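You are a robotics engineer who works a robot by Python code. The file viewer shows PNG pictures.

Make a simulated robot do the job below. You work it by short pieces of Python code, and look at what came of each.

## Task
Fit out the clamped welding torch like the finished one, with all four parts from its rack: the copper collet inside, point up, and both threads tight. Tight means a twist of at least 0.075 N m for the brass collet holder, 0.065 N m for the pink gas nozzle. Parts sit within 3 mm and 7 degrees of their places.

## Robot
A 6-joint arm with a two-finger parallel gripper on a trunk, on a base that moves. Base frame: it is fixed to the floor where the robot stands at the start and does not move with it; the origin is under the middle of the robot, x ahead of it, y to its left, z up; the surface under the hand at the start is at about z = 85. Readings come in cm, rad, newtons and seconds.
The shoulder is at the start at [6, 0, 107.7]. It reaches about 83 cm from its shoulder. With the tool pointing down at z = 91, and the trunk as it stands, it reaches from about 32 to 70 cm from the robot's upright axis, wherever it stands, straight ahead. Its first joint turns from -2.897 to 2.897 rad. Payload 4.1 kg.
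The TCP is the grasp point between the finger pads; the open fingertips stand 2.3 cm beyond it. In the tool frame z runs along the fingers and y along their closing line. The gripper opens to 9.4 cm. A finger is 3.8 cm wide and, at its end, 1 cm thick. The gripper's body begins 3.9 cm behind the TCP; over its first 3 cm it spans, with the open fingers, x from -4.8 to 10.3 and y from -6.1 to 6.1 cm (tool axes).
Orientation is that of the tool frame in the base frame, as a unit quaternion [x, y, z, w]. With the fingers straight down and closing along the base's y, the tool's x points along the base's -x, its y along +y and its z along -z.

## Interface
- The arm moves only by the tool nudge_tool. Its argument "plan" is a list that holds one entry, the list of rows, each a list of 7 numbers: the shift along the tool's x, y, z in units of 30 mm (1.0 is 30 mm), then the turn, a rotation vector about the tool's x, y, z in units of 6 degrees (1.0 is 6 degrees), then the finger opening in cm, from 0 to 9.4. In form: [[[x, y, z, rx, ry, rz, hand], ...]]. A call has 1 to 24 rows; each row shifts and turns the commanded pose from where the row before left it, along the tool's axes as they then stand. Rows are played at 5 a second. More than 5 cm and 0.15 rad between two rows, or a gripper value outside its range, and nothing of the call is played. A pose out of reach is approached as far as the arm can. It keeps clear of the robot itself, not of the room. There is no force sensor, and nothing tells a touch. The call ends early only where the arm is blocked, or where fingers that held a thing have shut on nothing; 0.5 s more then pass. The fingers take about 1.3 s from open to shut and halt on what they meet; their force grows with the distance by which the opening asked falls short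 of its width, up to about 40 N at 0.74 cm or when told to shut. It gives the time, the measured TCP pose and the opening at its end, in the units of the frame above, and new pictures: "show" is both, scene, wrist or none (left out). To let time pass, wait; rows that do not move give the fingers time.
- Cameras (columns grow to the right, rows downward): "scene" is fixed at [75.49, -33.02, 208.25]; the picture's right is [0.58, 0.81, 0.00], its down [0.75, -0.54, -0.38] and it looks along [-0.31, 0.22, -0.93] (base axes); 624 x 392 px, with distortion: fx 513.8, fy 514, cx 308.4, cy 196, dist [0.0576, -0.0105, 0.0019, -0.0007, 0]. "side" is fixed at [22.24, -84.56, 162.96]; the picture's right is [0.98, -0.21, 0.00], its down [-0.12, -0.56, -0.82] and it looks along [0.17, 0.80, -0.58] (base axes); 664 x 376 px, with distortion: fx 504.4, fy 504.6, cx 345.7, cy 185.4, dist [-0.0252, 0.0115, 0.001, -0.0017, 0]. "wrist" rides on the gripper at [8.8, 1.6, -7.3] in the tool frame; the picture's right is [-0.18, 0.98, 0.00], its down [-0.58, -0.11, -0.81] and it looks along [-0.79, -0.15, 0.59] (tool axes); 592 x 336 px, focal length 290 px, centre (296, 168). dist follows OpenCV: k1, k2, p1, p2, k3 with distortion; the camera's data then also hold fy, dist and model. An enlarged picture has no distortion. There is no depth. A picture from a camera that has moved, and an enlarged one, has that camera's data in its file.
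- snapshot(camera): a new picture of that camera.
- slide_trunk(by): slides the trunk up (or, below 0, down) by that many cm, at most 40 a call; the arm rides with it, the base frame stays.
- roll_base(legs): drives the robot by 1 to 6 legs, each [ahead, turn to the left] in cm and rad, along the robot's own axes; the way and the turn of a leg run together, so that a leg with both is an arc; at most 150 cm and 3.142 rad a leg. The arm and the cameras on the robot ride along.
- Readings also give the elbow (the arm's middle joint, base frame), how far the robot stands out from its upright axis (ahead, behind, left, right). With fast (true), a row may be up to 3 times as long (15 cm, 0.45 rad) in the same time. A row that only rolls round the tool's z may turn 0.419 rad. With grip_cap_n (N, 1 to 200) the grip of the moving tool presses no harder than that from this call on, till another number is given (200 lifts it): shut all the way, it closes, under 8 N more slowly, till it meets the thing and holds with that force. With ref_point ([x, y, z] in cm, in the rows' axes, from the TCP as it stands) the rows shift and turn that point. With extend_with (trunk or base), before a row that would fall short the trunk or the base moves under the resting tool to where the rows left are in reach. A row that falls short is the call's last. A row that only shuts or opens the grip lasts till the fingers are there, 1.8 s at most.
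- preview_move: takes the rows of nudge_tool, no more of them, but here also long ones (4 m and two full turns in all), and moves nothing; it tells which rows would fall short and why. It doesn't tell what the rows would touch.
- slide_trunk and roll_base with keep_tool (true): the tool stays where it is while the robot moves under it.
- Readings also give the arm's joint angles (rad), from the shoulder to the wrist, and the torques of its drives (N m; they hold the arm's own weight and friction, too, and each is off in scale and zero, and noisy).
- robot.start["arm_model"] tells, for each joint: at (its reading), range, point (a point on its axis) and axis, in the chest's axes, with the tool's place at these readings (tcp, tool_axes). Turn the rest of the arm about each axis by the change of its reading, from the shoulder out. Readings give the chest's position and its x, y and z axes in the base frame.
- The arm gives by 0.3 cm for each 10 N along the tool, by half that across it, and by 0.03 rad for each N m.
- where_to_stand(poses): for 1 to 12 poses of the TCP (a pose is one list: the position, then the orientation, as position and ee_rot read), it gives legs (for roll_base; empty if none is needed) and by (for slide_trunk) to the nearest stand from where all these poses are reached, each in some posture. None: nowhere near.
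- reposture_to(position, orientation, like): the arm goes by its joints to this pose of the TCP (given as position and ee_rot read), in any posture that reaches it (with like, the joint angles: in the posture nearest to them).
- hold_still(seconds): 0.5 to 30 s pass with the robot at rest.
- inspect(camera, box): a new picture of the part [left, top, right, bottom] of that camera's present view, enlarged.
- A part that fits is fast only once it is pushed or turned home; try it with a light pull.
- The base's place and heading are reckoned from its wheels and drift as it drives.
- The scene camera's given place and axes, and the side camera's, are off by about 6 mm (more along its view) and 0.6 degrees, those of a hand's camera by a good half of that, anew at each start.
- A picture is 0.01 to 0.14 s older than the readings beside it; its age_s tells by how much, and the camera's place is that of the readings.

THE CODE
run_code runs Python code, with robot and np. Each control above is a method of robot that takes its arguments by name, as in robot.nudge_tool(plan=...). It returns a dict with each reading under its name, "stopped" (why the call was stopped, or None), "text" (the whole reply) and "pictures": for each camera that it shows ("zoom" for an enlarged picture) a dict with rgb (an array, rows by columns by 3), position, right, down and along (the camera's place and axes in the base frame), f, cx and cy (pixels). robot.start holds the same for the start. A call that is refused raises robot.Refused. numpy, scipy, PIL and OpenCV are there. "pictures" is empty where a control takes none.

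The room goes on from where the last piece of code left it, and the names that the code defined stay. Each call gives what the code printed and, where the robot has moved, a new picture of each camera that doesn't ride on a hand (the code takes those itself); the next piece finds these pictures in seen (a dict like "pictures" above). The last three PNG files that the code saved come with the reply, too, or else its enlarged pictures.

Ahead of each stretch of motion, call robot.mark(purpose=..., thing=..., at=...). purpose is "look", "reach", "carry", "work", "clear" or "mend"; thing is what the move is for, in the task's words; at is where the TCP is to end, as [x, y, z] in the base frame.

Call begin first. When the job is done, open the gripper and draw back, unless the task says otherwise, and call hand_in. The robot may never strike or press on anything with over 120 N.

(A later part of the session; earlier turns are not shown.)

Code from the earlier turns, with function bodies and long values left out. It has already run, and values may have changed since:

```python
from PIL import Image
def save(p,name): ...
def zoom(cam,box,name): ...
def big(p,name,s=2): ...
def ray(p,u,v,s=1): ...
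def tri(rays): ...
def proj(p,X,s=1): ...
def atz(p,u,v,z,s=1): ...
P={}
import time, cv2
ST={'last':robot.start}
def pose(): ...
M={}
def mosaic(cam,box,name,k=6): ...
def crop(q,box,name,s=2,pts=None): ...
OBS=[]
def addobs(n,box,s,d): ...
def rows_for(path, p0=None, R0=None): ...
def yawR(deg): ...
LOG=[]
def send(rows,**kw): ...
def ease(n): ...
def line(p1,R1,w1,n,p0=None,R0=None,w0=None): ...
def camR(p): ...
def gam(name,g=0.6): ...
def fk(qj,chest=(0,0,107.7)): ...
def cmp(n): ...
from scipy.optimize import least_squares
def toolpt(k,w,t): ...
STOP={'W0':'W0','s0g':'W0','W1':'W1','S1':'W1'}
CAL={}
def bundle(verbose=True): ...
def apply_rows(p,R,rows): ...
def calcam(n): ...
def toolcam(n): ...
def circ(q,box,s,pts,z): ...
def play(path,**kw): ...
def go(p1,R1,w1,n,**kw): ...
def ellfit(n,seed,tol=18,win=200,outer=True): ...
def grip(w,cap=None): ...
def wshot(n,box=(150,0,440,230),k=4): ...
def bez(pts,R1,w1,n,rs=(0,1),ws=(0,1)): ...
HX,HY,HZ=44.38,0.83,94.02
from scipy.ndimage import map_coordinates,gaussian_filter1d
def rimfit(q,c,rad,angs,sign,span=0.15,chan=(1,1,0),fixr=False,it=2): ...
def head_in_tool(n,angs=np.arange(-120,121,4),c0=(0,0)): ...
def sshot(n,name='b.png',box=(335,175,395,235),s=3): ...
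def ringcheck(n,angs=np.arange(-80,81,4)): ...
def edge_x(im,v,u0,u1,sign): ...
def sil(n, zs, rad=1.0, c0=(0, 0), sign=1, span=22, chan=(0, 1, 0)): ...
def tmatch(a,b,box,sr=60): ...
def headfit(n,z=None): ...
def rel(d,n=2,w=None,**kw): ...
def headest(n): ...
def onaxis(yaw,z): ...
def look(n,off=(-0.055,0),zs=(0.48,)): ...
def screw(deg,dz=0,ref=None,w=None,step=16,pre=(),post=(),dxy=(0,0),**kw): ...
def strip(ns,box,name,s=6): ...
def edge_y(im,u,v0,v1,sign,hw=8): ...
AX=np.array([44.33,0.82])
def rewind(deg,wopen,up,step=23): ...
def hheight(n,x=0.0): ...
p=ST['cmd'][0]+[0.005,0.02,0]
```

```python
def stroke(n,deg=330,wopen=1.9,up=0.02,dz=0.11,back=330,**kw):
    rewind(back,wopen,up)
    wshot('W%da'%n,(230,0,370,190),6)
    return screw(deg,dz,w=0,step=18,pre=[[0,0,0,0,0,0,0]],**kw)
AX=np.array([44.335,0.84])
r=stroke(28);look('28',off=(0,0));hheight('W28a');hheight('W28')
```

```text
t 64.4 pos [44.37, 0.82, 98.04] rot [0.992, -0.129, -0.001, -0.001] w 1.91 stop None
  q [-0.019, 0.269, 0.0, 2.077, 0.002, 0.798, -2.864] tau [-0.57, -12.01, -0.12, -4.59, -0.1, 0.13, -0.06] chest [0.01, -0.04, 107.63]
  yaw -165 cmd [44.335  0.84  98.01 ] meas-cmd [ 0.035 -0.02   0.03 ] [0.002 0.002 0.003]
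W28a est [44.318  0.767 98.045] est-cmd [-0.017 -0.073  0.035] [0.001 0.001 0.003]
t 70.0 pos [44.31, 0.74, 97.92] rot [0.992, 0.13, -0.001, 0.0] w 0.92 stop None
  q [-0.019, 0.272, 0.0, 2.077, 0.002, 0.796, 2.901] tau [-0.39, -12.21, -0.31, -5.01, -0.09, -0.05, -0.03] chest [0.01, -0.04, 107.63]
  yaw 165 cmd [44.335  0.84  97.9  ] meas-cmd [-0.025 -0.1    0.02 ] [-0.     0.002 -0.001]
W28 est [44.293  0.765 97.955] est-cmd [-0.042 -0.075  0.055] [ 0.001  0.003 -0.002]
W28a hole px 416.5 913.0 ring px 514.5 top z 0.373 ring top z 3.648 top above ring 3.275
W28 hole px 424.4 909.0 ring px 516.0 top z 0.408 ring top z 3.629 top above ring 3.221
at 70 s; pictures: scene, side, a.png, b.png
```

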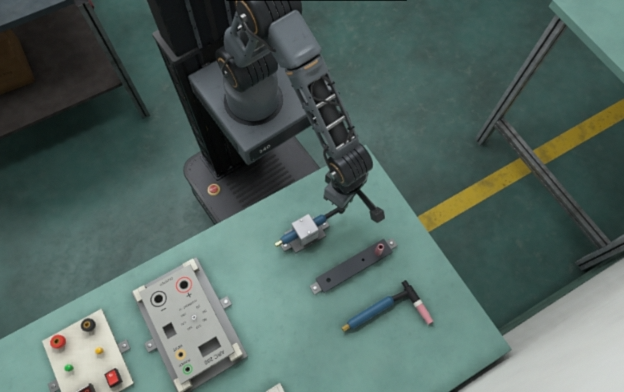

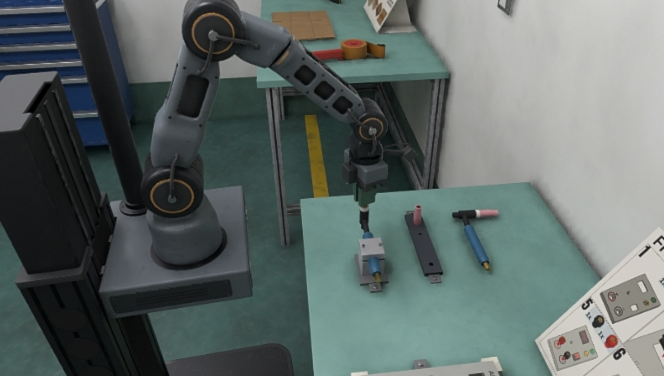

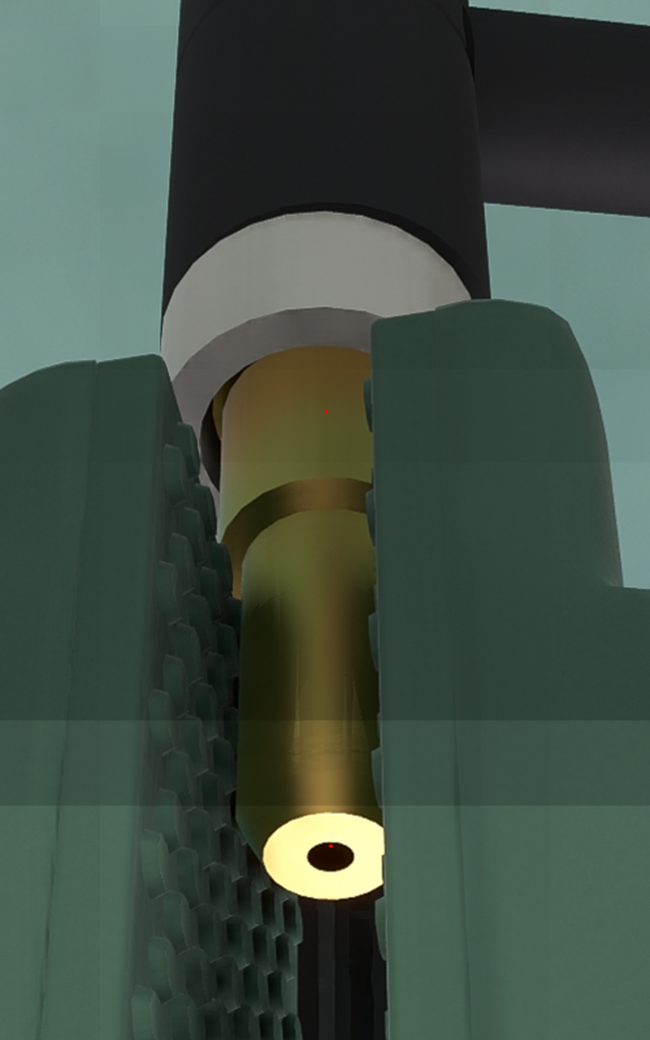

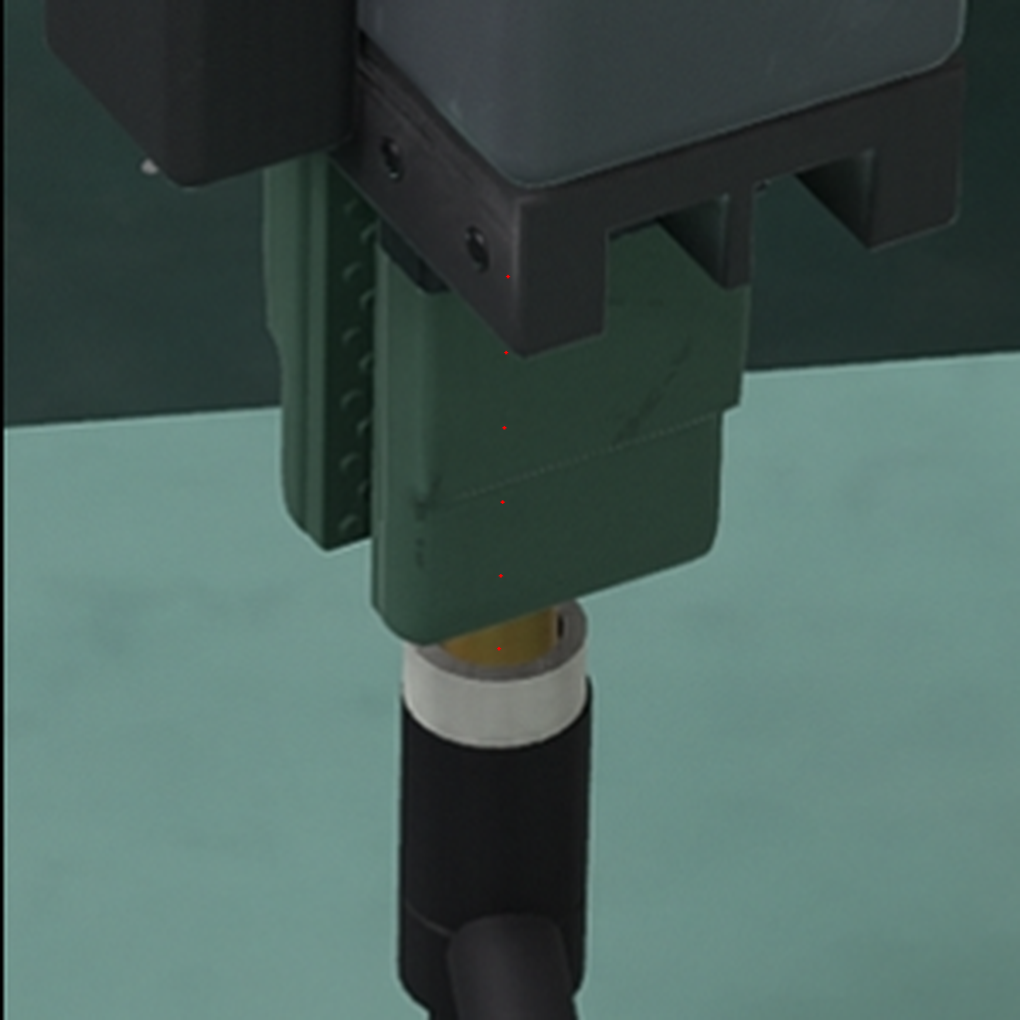

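```python
AX=np.array([44.345,0.855])
r=stroke(29,up=0.05,dz=0.1);look('29',off=(0,0));hheight('W29a');hheight('W29')
strip(['W29a','W29'],(320,590,480,740),'c.png',4)
```

```text
t 74.2 pos [44.31, 0.83, 98.04] rot [0.992, -0.129, 0.0, -0.001] w 1.91 stop None
  q [-0.023, 0.269, 0.0, 2.079, 0.0, 0.794, -2.861] tau [-0.61, -11.22, -0.22, -4.85, -0.1, 0.03, -0.08] chest [0.01, -0.04, 107.63]
  yaw -165 cmd [44.345  0.855 97.95 ] meas-cmd [-0.035 -0.025  0.09 ] [ 0.002 -0.     0.003]
W29a est [44.229  0.824 97.999] est-cmd [-0.116 -0.031  0.049] [ 0.    -0.     0.004]
t 79.9 pos [44.25, 0.8, 97.9] rot [0.992, 0.127, -0.001, 0.0] w 0.91 stop None
  q [-0.021, 0.272, 0.0, 2.079, 0.0, 0.794, 2.906] tau [-1.57, -11.76, -0.46, -5.45, 0.26, -0.15, -0.01] chest [-0.01, -0.07, 107.63]
  yaw 165 cmd [44.345  0.855 97.85 ] meas-cmd [-0.095 -0.055  0.05 ] [-0.     0.002 -0.007]
W29 est [44.273  0.783 97.969] est-cmd [-0.072 -0.072  0.119] [ 0.     0.002 -0.006]
W29a hole px 431.5 901.3 ring px 511.9 top z 0.475 ring top z 3.676 top above ring 3.201
W29 hole px 423.7 902.9 ring px 517.7 top z 0.461 ring top z 3.609 top above ring 3.147
at 80 s; pictures: scene, side, a.png, b.png, c.png
```

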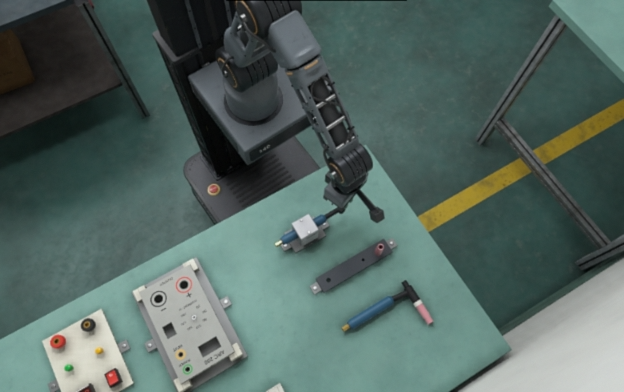

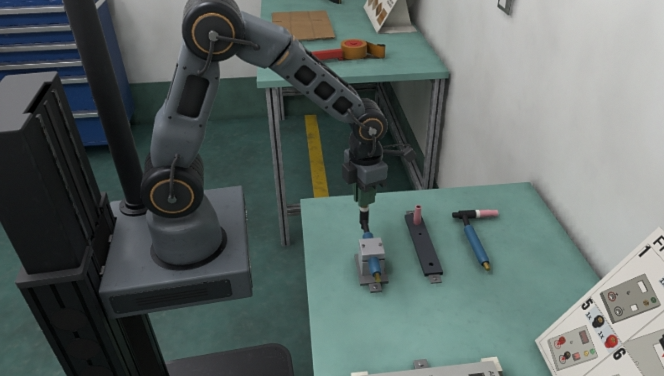

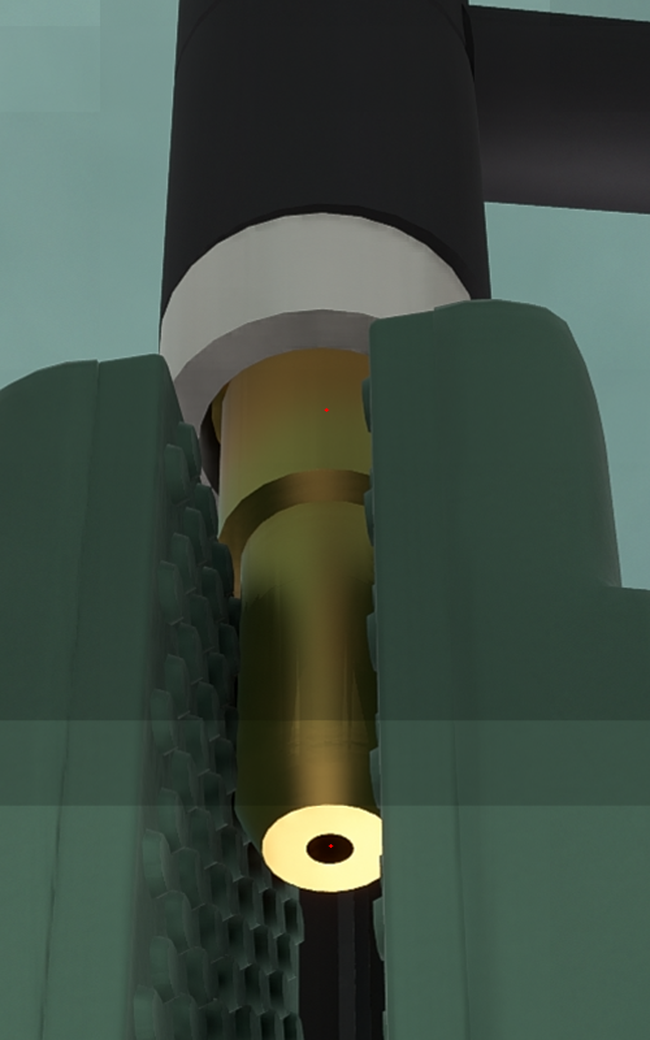

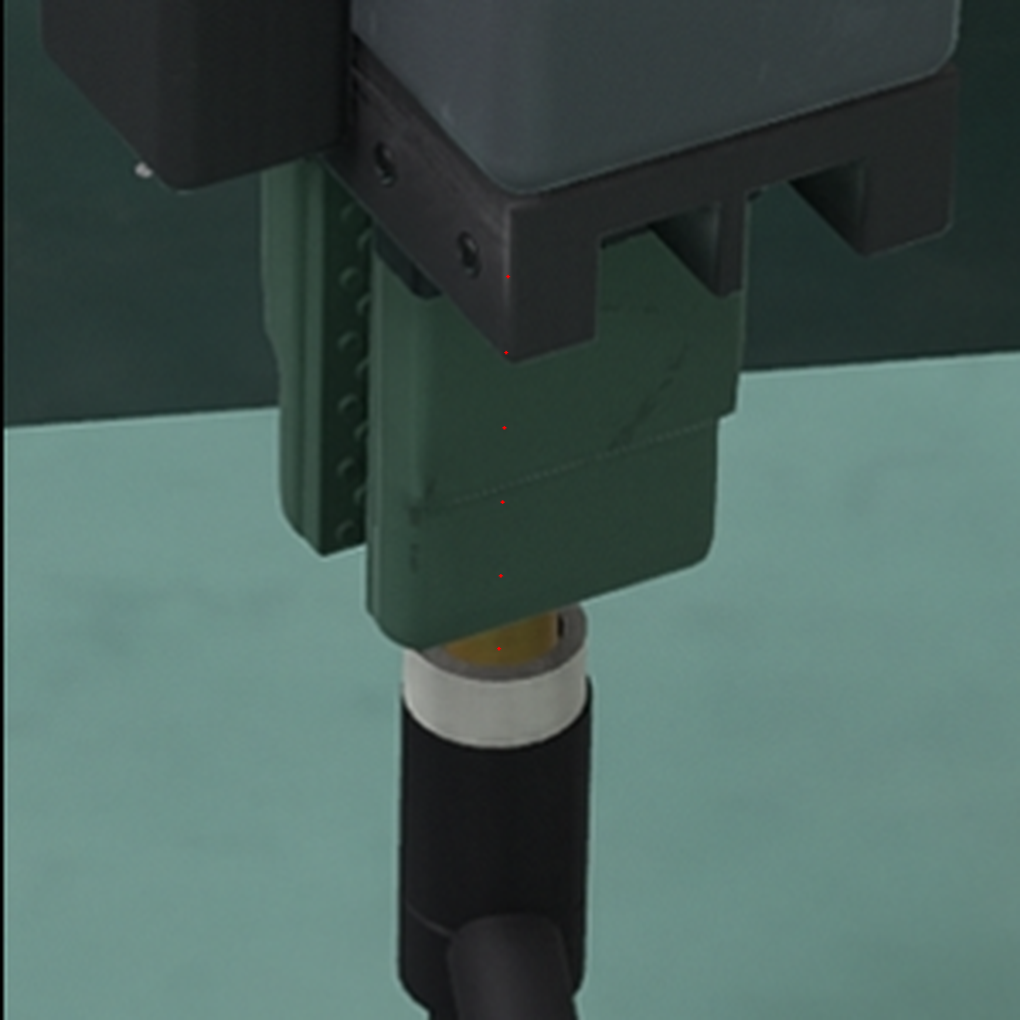

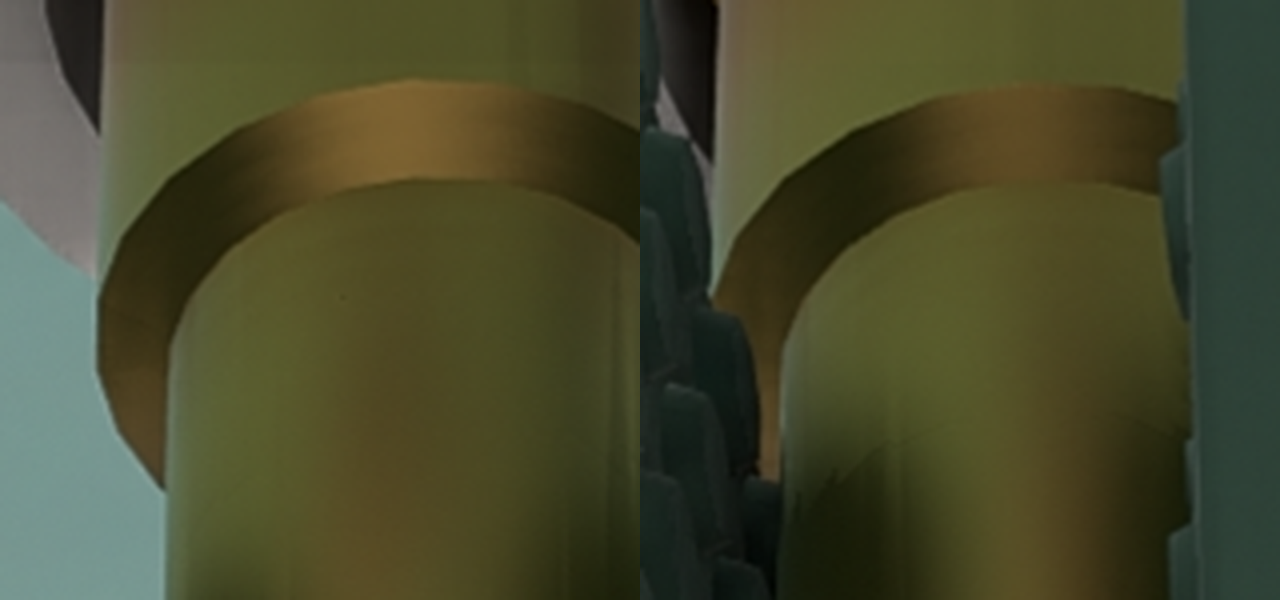

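```python
def facet(n,c,rad,angs,sign=0,chan=(1,1,1),Ns=(16,18,20,22,24,28,32),span=0.06):
    q=toolcam(n);im=q['rgb'].astype(float)@np.array(chan,float);c=np.array(c,float);a=np.radians(angs)
    rr=np.linspace(rad-span,rad+span,121)
    X=c+np.stack([np.outer(np.cos(a),rr),np.outer(np.sin(a),rr),np.zeros((len(a),121))],-1)
    uv=proj(q,X);v=map_coordinates(im,[uv[...,1]-.5,uv[...,0]-.5],order=3)
    g=gaussian_filter1d(v,5,axis=1,order=1);g=abs(g) if sign==0 else g*sign;r_=rr[g.argmax(1)];out={}
    for N in Ns:
        A=np.stack([np.ones_like(a),np.cos(a),np.sin(a),np.cos(2*a),np.sin(2*a),np.cos(N*a),np.sin(N*a)],1)
        s=least_squares(lambda x:A@x-r_,np.r_[np.median(r_),np.zeros(6)],loss='soft_l1',f_scale=0.002).x
        out[N]=(round(float(np.hypot(s[5],s[6]))*1e4),round(float(np.degrees(np.arctan2(s[6],s[5]))/N),1))
    return out
def hfacet(n):
    q=toolcam(n);im=q['rgb'].astype(float);u,v=proj(q,[0,0,0.48]);sub=im[int(v)-45:int(v)+45,int(u)-45:int(u)+40].sum(2)
    lab=cv2.connectedComponentsWithStats((sub<sub.min()+0.3*(sub.max()-sub.min())).astype(np.uint8))
    k=min(range(1,lab[0]),key=lambda i:abs(lab[2][i][4]-640)+5*np.linalg.norm(lab[3][i]-45));uc,vc=lab[3][k]+[int(u)-45+.5,int(v)-45+.5]
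    c=atz(q,uc,vc,0.46);print(n,facet(n,c,0.345,np.arange(-210,50,1.0),-1,Ns=(16,20,24)))
for n in['W22','W23','W25','W26','W27','W28a','W28','W29a','W29']: hfacet(n)
AX=np.array([44.37,0.845])
r=stroke(30,deg=165,up=0.0,dz=0.06);look('30',off=(0,0));hheight('W30a');hheight('W30');hfacet('W30a');hfacet('W30')
```

```text
W22 {16: (1, -1.9), 20: (2, 2.5), 24: (11, 4.9)}
W23 {16: (3, -0.7), 20: (2, -0.8), 24: (12, 4.9)}
W25 {16: (2, -6.2), 20: (2, 3.9), 24: (10, 5.0)}
W26 {16: (1, -1.6), 20: (2, -0.5), 24: (11, 5.3)}
W27 {16: (3, -4.3), 20: (3, 0.2), 24: (12, 5.1)}
W28a {16: (1, -3.3), 20: (2, 1.2), 24: (12, 4.7)}
W28 {16: (2, 6.7), 20: (3, 6.9), 24: (12, 5.8)}
W29a {16: (1, -7.3), 20: (2, 2.8), 24: (12, 5.1)}
W29 {16: (2, -10.9), 20: (3, -7.3), 24: (12, 6.5)}
t 83.9 pos [44.41, 0.76, 98.0] rot [0.992, -0.126, 0.0, 0.001] w 1.87 stop None
  q [-0.023, 0.271, 0.0, 2.077, -0.003, 0.796, -2.864] tau [-0.32, -11.98, 0.04, -5.16, 0.0, 0.21, 0.01] chest [0.01, -0.04, 107.63]
  yaw -165 cmd [44.37   0.845 97.85 ] meas-cmd [ 0.04  -0.085  0.15 ] [-0.002  0.     0.009]
W30a est [44.379  0.798 98.02 ] est-cmd [ 0.009 -0.047  0.17 ] [-0.002  0.001  0.009]
t 87.8 pos [44.31, 0.85, 97.93] rot [0.001, 1.0, -0.001, 0.002] w 0.94 stop None
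  q [-0.023, 0.271, 0.0, 2.082, -0.002, 0.784, 0.024] tau [-1.25, -10.65, 0.16, -2.97, 0.26, 0.44, 0.03] chest [0.02, -0.07, 107.63]
  yaw 0 cmd [44.37   0.845 97.79 ] meas-cmd [-0.06   0.005  0.14 ] [-0.002 -0.004 -0.002]
W30 est [44.389  0.872 97.905] est-cmd [0.019 0.027 0.115] [-0.001 -0.005 -0.001]
W30a hole px 425.2 900.4 ring px 490.5 top z 0.484 ring top z 3.932 top above ring 3.449
W30 hole px 424.1 901.1 ring px 514.8 top z 0.477 ring top z 3.643 top above ring 3.166
W30a {16: (1, 10.9), 20: (1, 2.0), 24: (11, 6.2)}
W30 {16: (2, 10.6), 20: (2, -3.6), 24: (12, -2.3)}
at 88 s; pictures: scene, side, a.png, b.png
```

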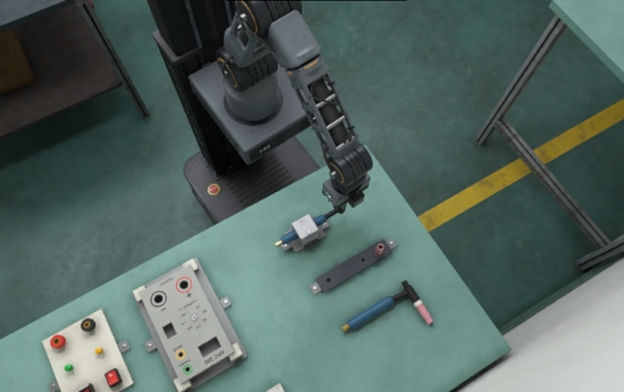

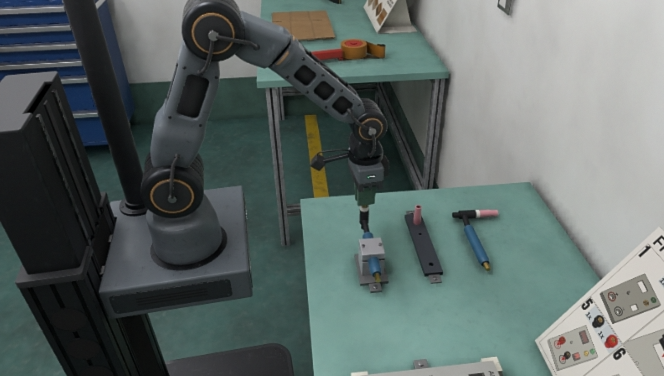

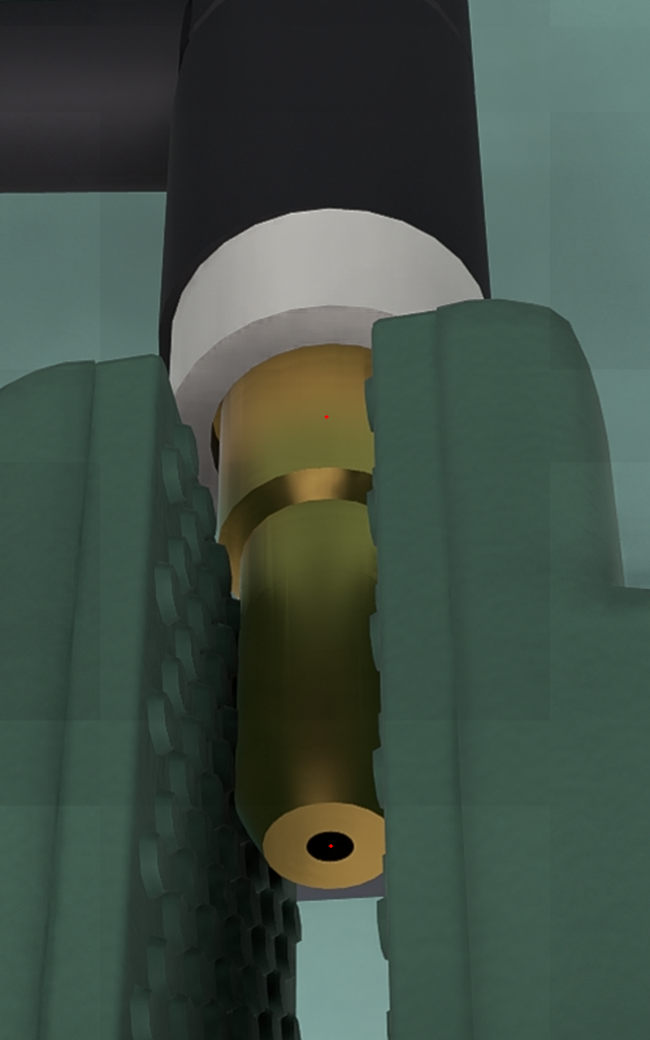

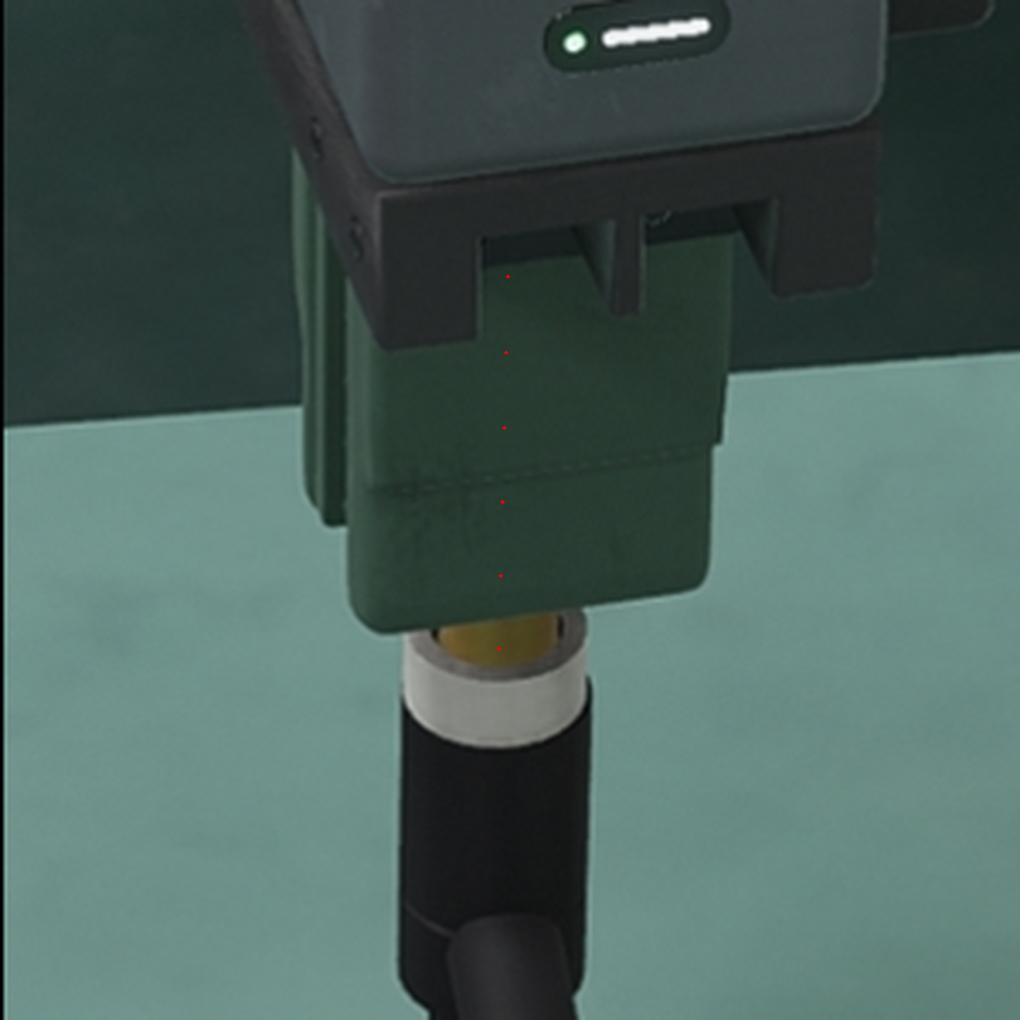

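```python
def taus(k=6):
    T=[]
    for i in range(k):
        r=robot.hold_still(seconds=0.5);T.append(r['joint torques']);ST['last']=r
    T=np.array(T);print('t',r['t'],'tau7',T[:,6],'mean',T.mean(0),'q7',r['joint angles'][6]);return T
T=taus(6)
print([l['joint torques'][6] for l in LOG])
wshot('W30b',(230,0,370,190),6);hfacet('W30b')
```

```text
t 90.8 tau7 [-0.04 -0.01 -0.05 -0.03  0.   -0.01] mean [ -1.122 -10.43   -0.172  -3.498   0.288   0.482  -0.023] q7 0.026
[-0.12, -0.05, -0.02, -0.05, -0.13, -0.1, -0.01, -0.09, -0.13, -0.06, -0.01, -0.15, -0.09, -0.09, -0.06, -0.05, -0.04, -0.09, -0.08, -0.02, -0.08, -0.01, -0.1, 0.0, -0.1, 0.0, -0.09, -0.08, -0.08, -0.07, -0.06, -0.03, -0.08, -0.01, 0.01, 0.03]
W30b est [44.385  0.876 97.907] est-cmd [0.015 0.031 0.117] [-0.002 -0.006 -0.002]
W30b {16: (2, -10.3), 20: (2, -1.6), 24: (14, -2.5)}
at 91 s; pictures: scene, side, 447_zoom.png, 448_zoom.png, 449_zoom.png
```

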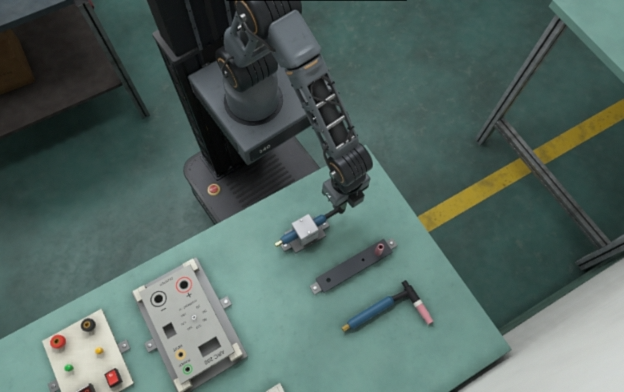

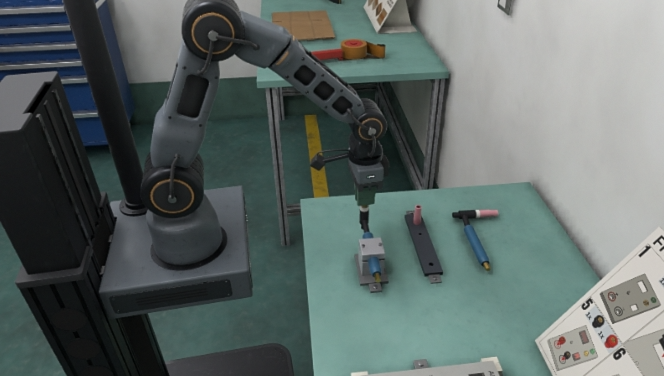

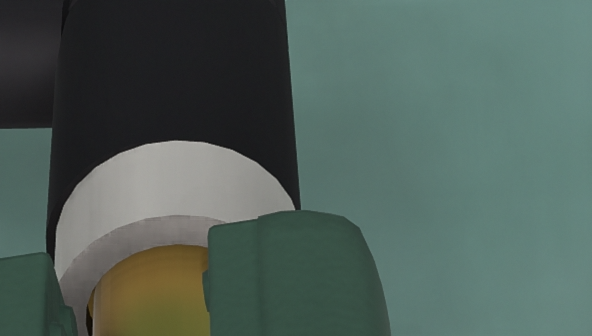

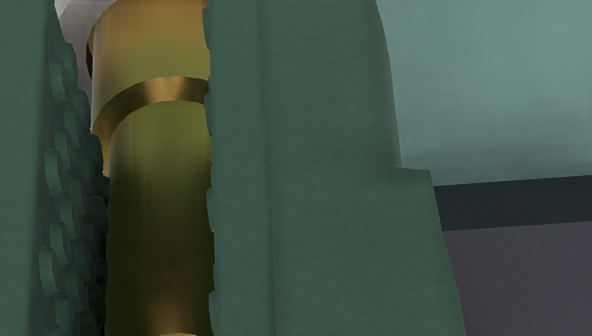

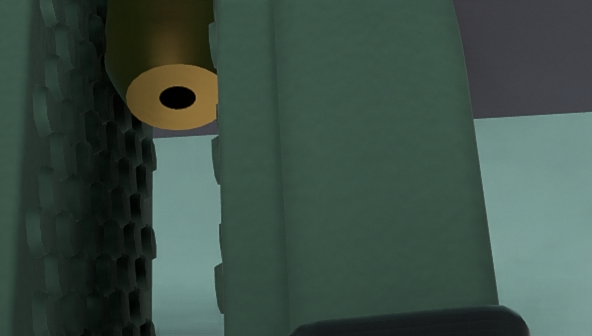

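```python
def turn(deg,n,pre=(),**kw):
    rows=[list(a) for a in pre]+[[0,0,0,0,0,deg/n/6,0] for _ in range(n)];r=send(rows,**kw);ST['cmd']=apply_rows(*ST['cmd'],rows);ST['yaw']+=deg;ST['w']=0;return r
r=turn(12,4,pre=[[0,0,0,0,0,0,0]],grip_cap_n=28)
look('31',off=(0,0));hfacet('W31');hheight('W31');T=taus(3)
```

```text
t 92.2 pos [44.27, 0.85, 97.92] rot [0.104, 0.995, 0.0, 0.003] w 0.89 stop None
  q [-0.021, 0.269, 0.0, 2.084, 0.0, 0.782, 0.229] tau [-0.77, -10.62, -0.01, -3.22, 0.2, 0.42, 0.05] chest [0.01, -0.06, 107.63]
W31 est [44.349  0.82  97.932] est-cmd [-0.021 -0.025  0.142] [ 0.    -0.006  0.001]
W31 {16: (3, -1.4), 20: (0, -1.2), 24: (12, 1.2)}
W31 hole px 425.5 905.9 ring px 519.2 top z 0.435 ring top z 3.591 top above ring 3.156
t 93.7 tau7 [0.07 0.07 0.  ] mean [ -0.887 -10.587  -0.027  -3.463   0.213   0.417   0.047] q7 0.23
at 94 s; pictures: scene, side, a.png, b.png
```

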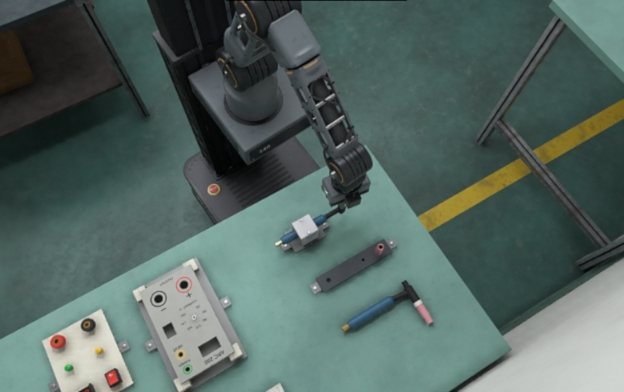

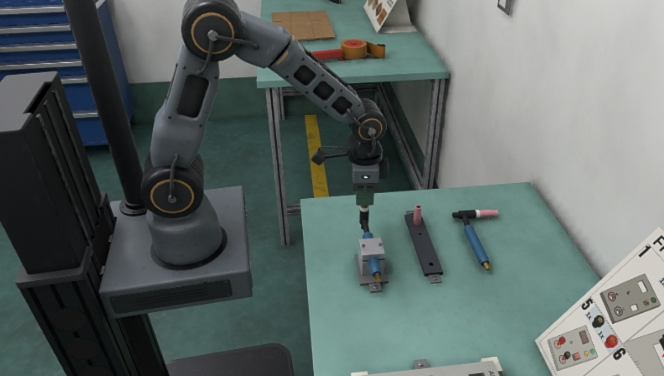

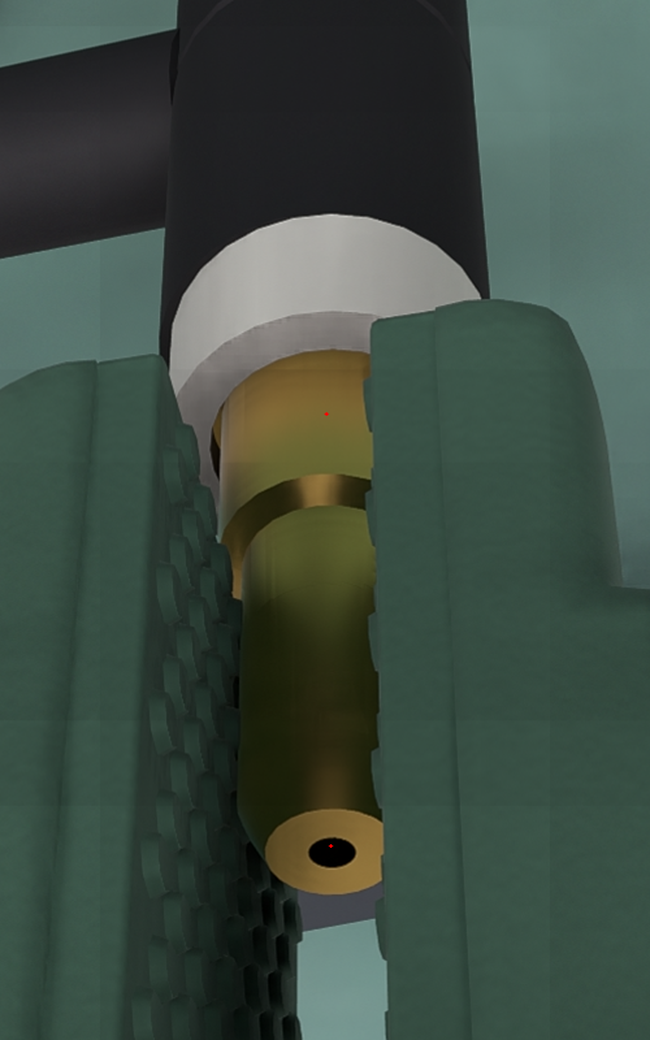

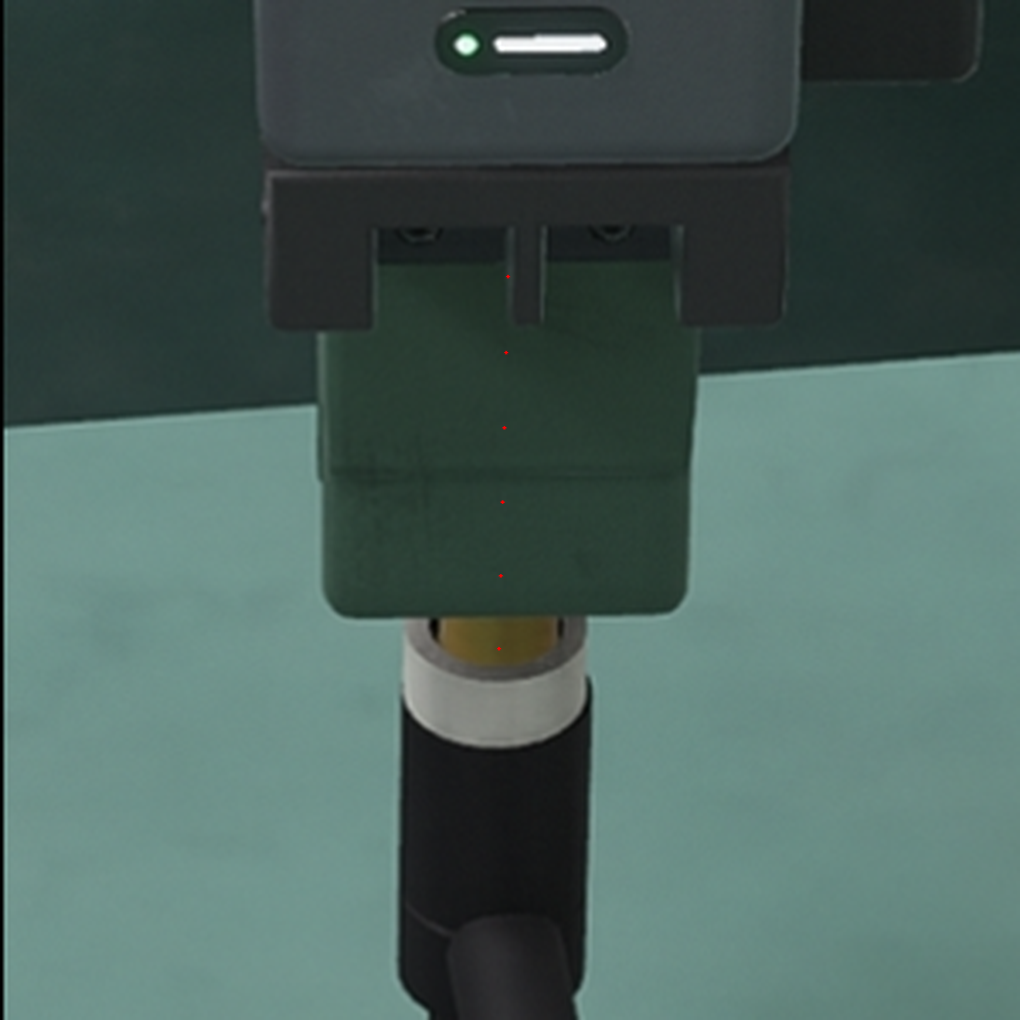

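```python
r=turn(9,3,grip_cap_n=34)
wshot('W32',(230,0,370,190),6);hfacet('W32');hheight('W32');T=taus(3);crop('W32',[170,250,670,1050],'a.png',1)
```

```text
t 94.5 pos [44.31, 0.84, 97.92] rot [0.181, 0.984, 0.0, 0.001] w 0.87 stop None
  q [-0.021, 0.272, 0.0, 2.079, -0.002, 0.789, 0.386] tau [-0.21, -11.41, -0.02, -4.52, 0.13, 0.33, 0.01] chest [-0.0, -0.05, 107.62]
W32 est [44.398  0.845 97.884] est-cmd [ 0.028 -0.     0.094] [-0.001 -0.001  0.003]
W32 {16: (1, 5.0), 20: (1, 0.3), 24: (11, 7.4)}
W32 hole px 423.7 903.5 ring px 516.7 top z 0.456 ring top z 3.621 top above ring 3.165
t 96.0 tau7 [-0.03 -0.1  -0.12] mean [ -0.593 -11.573  -0.193  -4.683   0.11    0.19   -0.083] q7 0.384
at 96 s; pictures: scene, side, a.png
```

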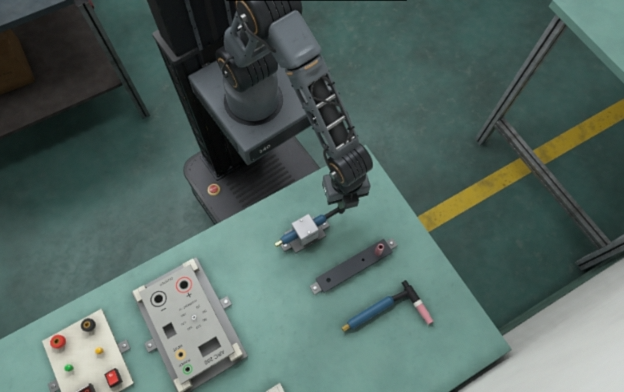

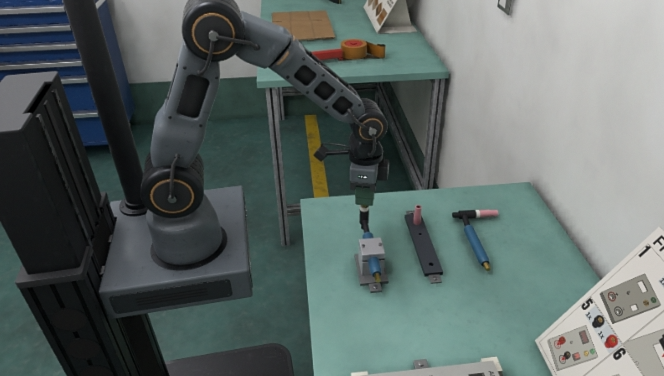

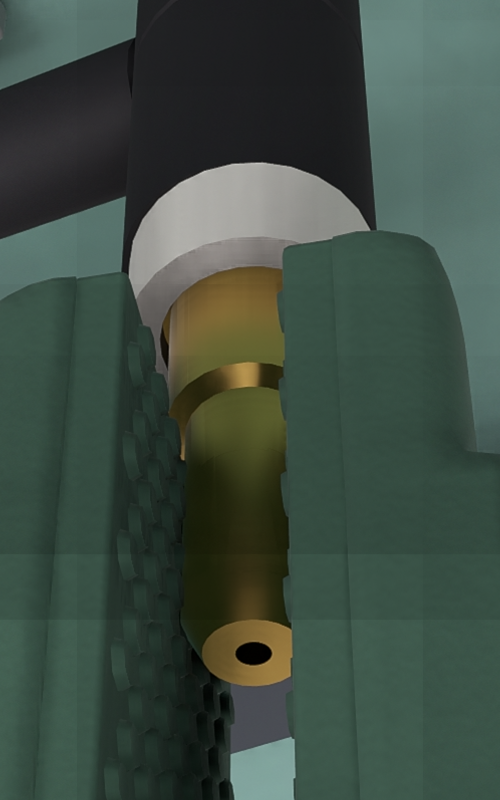

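```python
robot.mark(purpose='clear',thing='brass collet holder',at=[44.37,0.84,101])
r=grip(2.9)
NX,NY=P['noz_top'][:2];print(P['noz_top'])
p=ST['cmd'][0];print(ST['yaw'],(yawR(21).inv()*ST['cmd'][1]).as_rotvec())
path=bez([[p[0],p[1],104.5],[46,1,103.5],[NX,NY,102],[NX,NY,98],[NX-0.05,NY,90.4]],-186,2.9,22)
print(np.array([p[0] for p in path]))
print(robot.preview_move(plan=[rows_for(path,*ST['cmd'])])['text'])
robot.mark(purpose='reach',thing='pink gas nozzle',at=[float(NX),float(NY),89.55])
r=play(path);ST['yaw']=-165
wshot('W33',(100,0,592,230),4);STOP['W33']='W33';crop('W33',[0,0,1968,920],'a.png',0.75)
sshot('S33',box=(340,175,390,225),s=3.4);q=mosaic('side',[385,180,455,250],'S33b');crop(q,[0,0,420,420],'c.png',2.5)
```

```text
t 97.0 pos [44.52, 0.89, 98.0] rot [0.181, 0.984, 0.0, 0.001] w 2.88 stop None
  q [-0.023, 0.274, 0.0, 2.077, 0.0, 0.789, 0.386] tau [-0.54, -11.61, -0.25, -4.6, 0.0, 0.2, -0.03] chest [0.01, -0.04, 107.63]
  meas-cmd [0.15  0.045 0.21 ] [-0.    -0.002  0.003] fk-cmd [0.085 0.04  0.18 ] [ 0.    -0.002  0.004]
[57.848  2.393 90.636]
21 [0. 0. 0.]
[[ 44.373   0.845  98.186]
 [ 44.39    0.847  98.792]
 [ 44.45    0.853  99.585]
 [ 44.629   0.872 100.532]
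 [ 45.103   0.924 101.53 ]
 [ 46.073   1.032 102.268]
 [ 47.374   1.18  102.54 ]
 [ 48.79    1.342 102.477]
 [ 50.242   1.509 102.187]
 [ 51.69    1.676 101.712]
 [ 53.092   1.839 101.063]
 [ 54.398   1.991 100.235]
 [ 55.541   2.124  99.225]
 [ 56.451   2.231  98.051]
 [ 57.087   2.306  96.777]
 [ 57.472   2.352  95.491]
 [ 57.673   2.376  94.27 ]
 [ 57.763   2.387  93.162]
 [ 57.795   2.392  92.198]
 [ 57.802   2.393  91.402]
 [ 57.8     2.393  90.796]
 [ 57.798   2.393  90.4  ]]
every row is in reach
t 101.8 pos [57.86, 2.47, 90.51] rot [0.992, -0.13, -0.003, 0.0] w 2.88 stop None
  q [-0.045, 0.763, 0.0, 1.529, -0.002, 0.855, -2.834] tau [-0.13, -18.16, 0.02, -4.96, -0.02, 0.01, -0.03] chest [0.01, -0.04, 107.63]
  meas-cmd [0.062 0.077 0.11 ] [0.001 0.006 0.001] fk-cmd [-0.059 -0.102  0.153] [-0.002  0.005  0.001]
W33 est [57.788  2.4   90.561] est-cmd [-0.01   0.007  0.161] [-0.001  0.005  0.001]
at 102 s; pictures: scene, side, a.png, b.png, c.png
```

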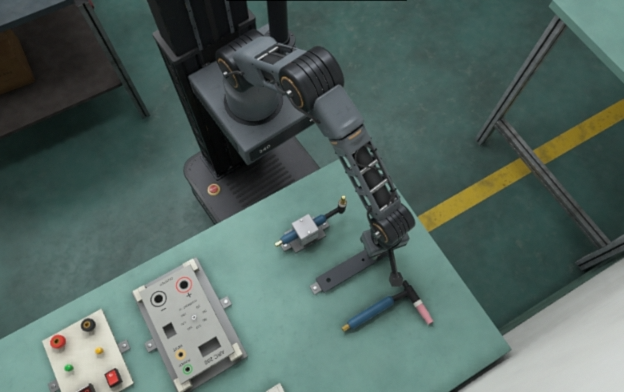

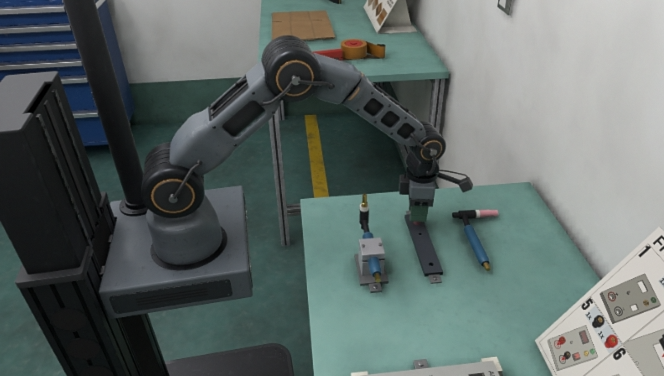

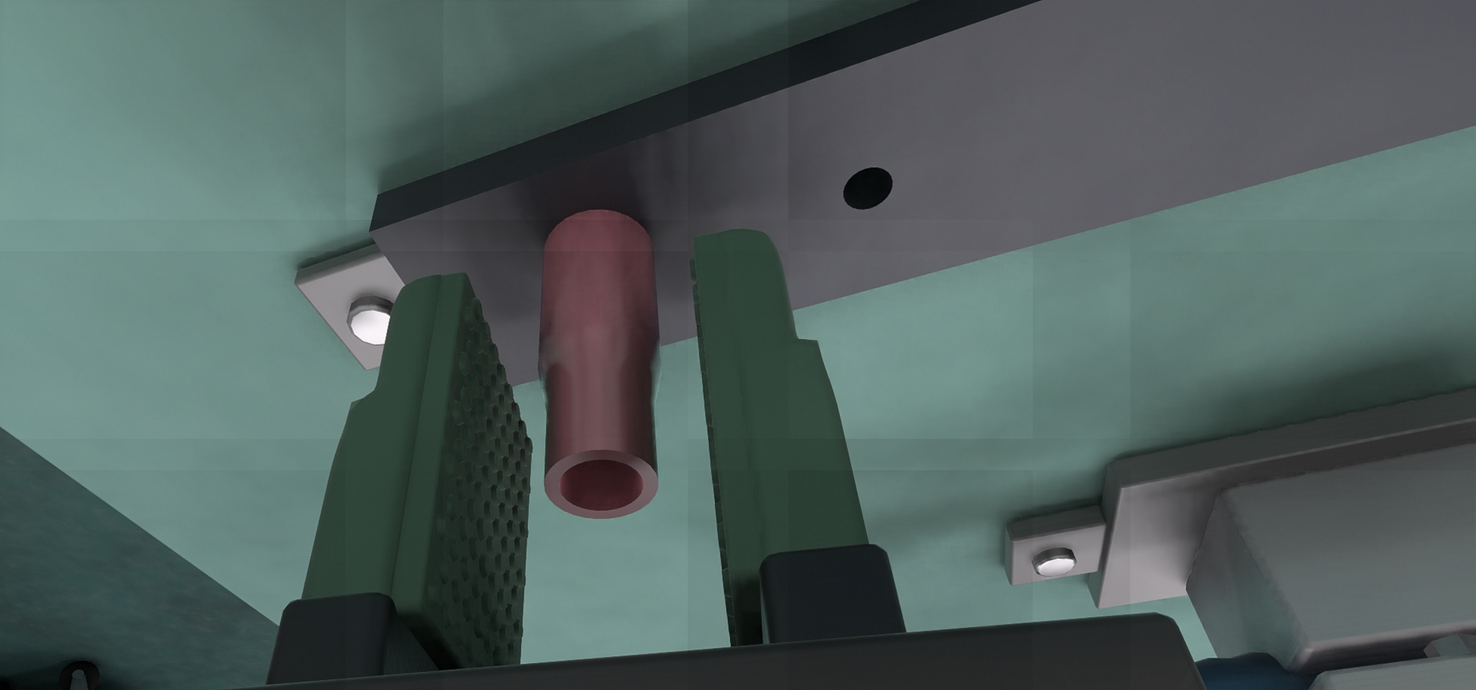

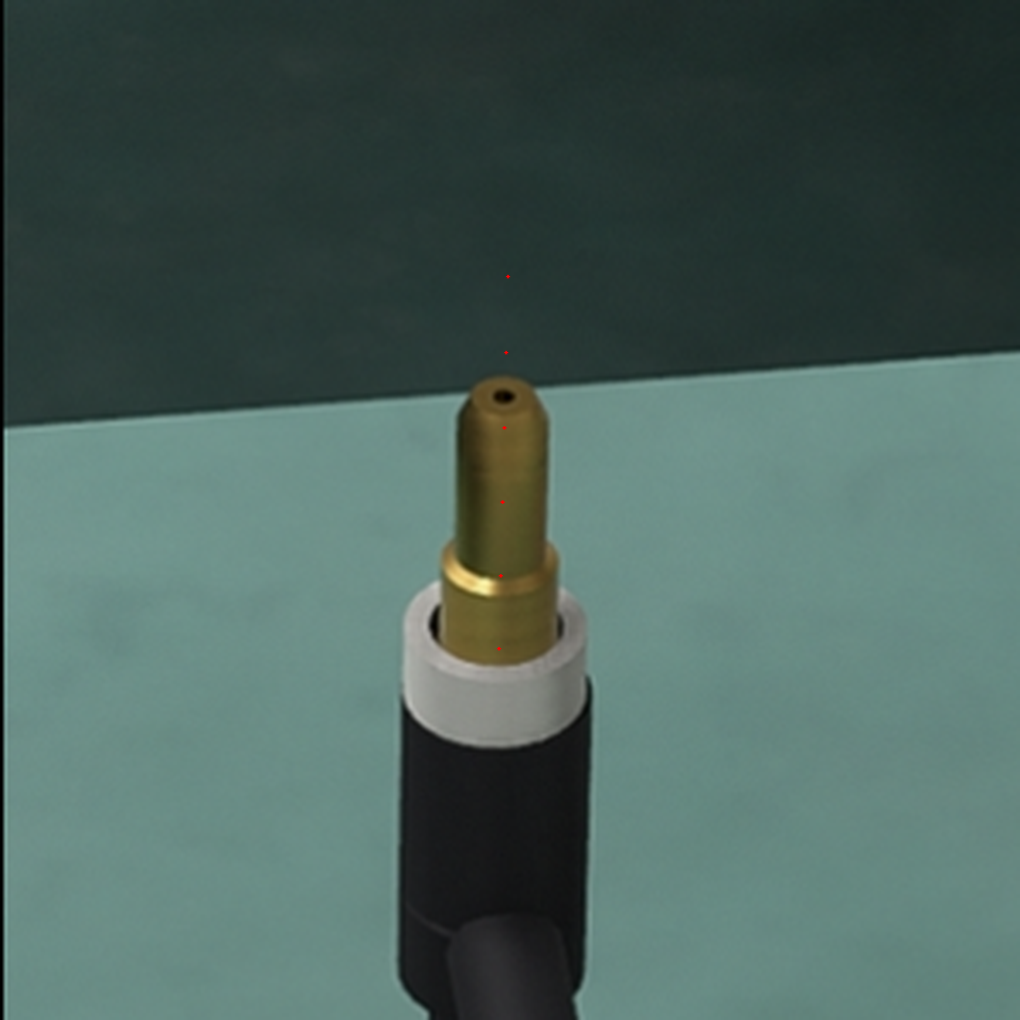

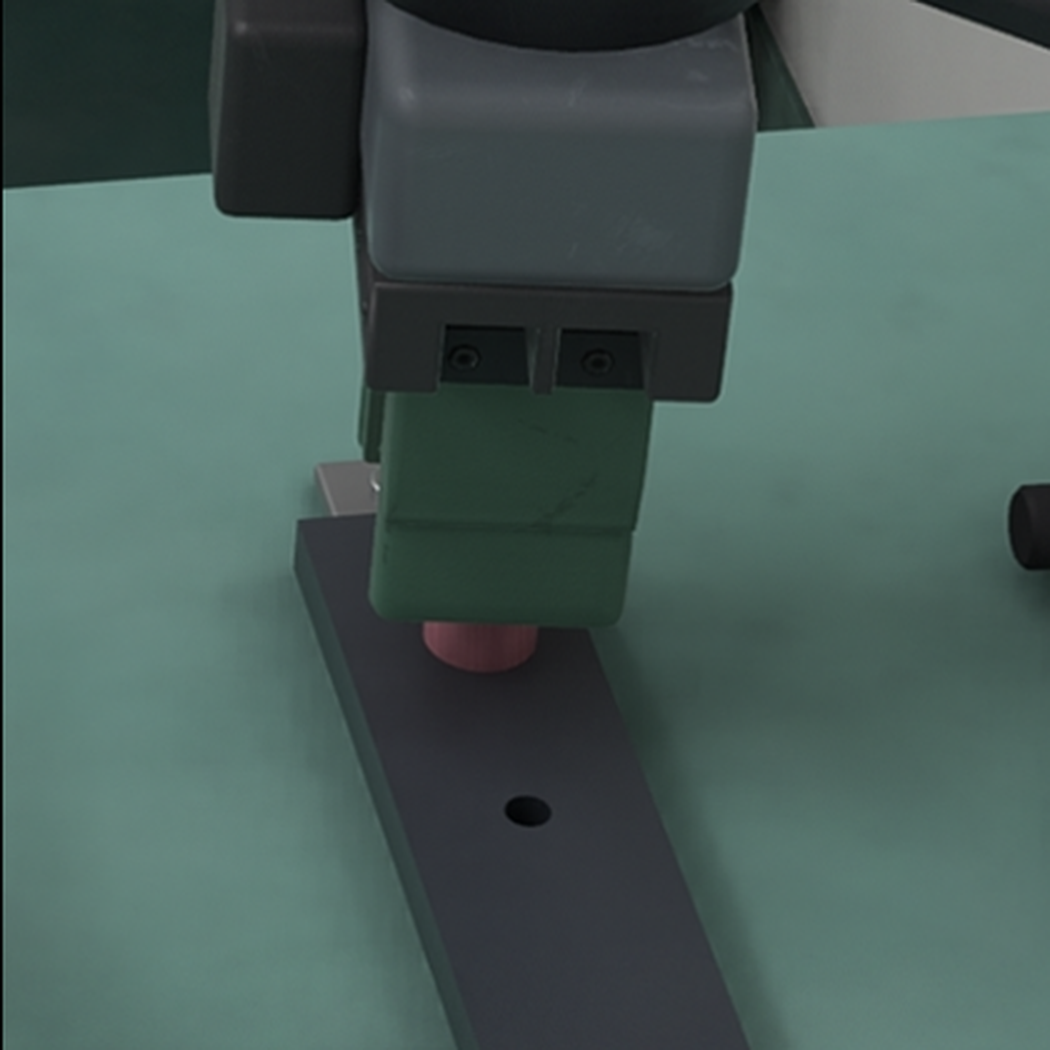

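```python
_tp=toolpt
def toolpt(k,w,t):
    if k=='T_sRP': return [t['sa'],(w/2+t['sb']),t['sc']]
    if k=='T_sRM': return [-t['sa'],(w/2+t['sb']),t['sc']]
    return _tp(k,w,t)
STOP['S33b']='W33'
def noztop(n,z):
    q=toolcam(n);c,rad,e=rimfit(q,[0,0,z],0.55,np.arange(0,360,5),1,span=0.15,chan=(1,1,1));print(n,c,rad,e);return proj(q,c)
OBS.append(('W33','noz_top',*noztop('W33',-0.1)));print(OBS[-1],601.5/.75,484/.75)
addobs('W33',[0,0],0.75,{'col_base':(868,188.5),'rackD':(369.5,231.5)})
addobs('S33b',[0,0],2.5,{'T_sRM':(463,357),'T_sRP':(597,361),'col_base':(528,811),'rackC':(297,520)})
bundle(False);p,R,w=CAL['S']['W33'];print(p,CAL['C']['wrist'][0],'nozzle in tool',R.inv().apply(P['noz_top']-p),R.inv().apply(P['noz_top']-[0,0,3]-p))
```

```text
W33 [-0.037 -0.025 -0.1  ] 0.5553512578349572 0.001691895143977884
('W33', 'noz_top', np.float64(801.6564388791381), np.float64(648.2496132527343)) 802.0 645.3333333333334
[57.756  2.398 90.515] [ 8.993  1.511 -7.11 ] nozzle in tool [ 0.049 -0.011 -0.171] [ 0.061 -0.014  2.829]
at 102 s; pictures: none, as the robot has not moved
```

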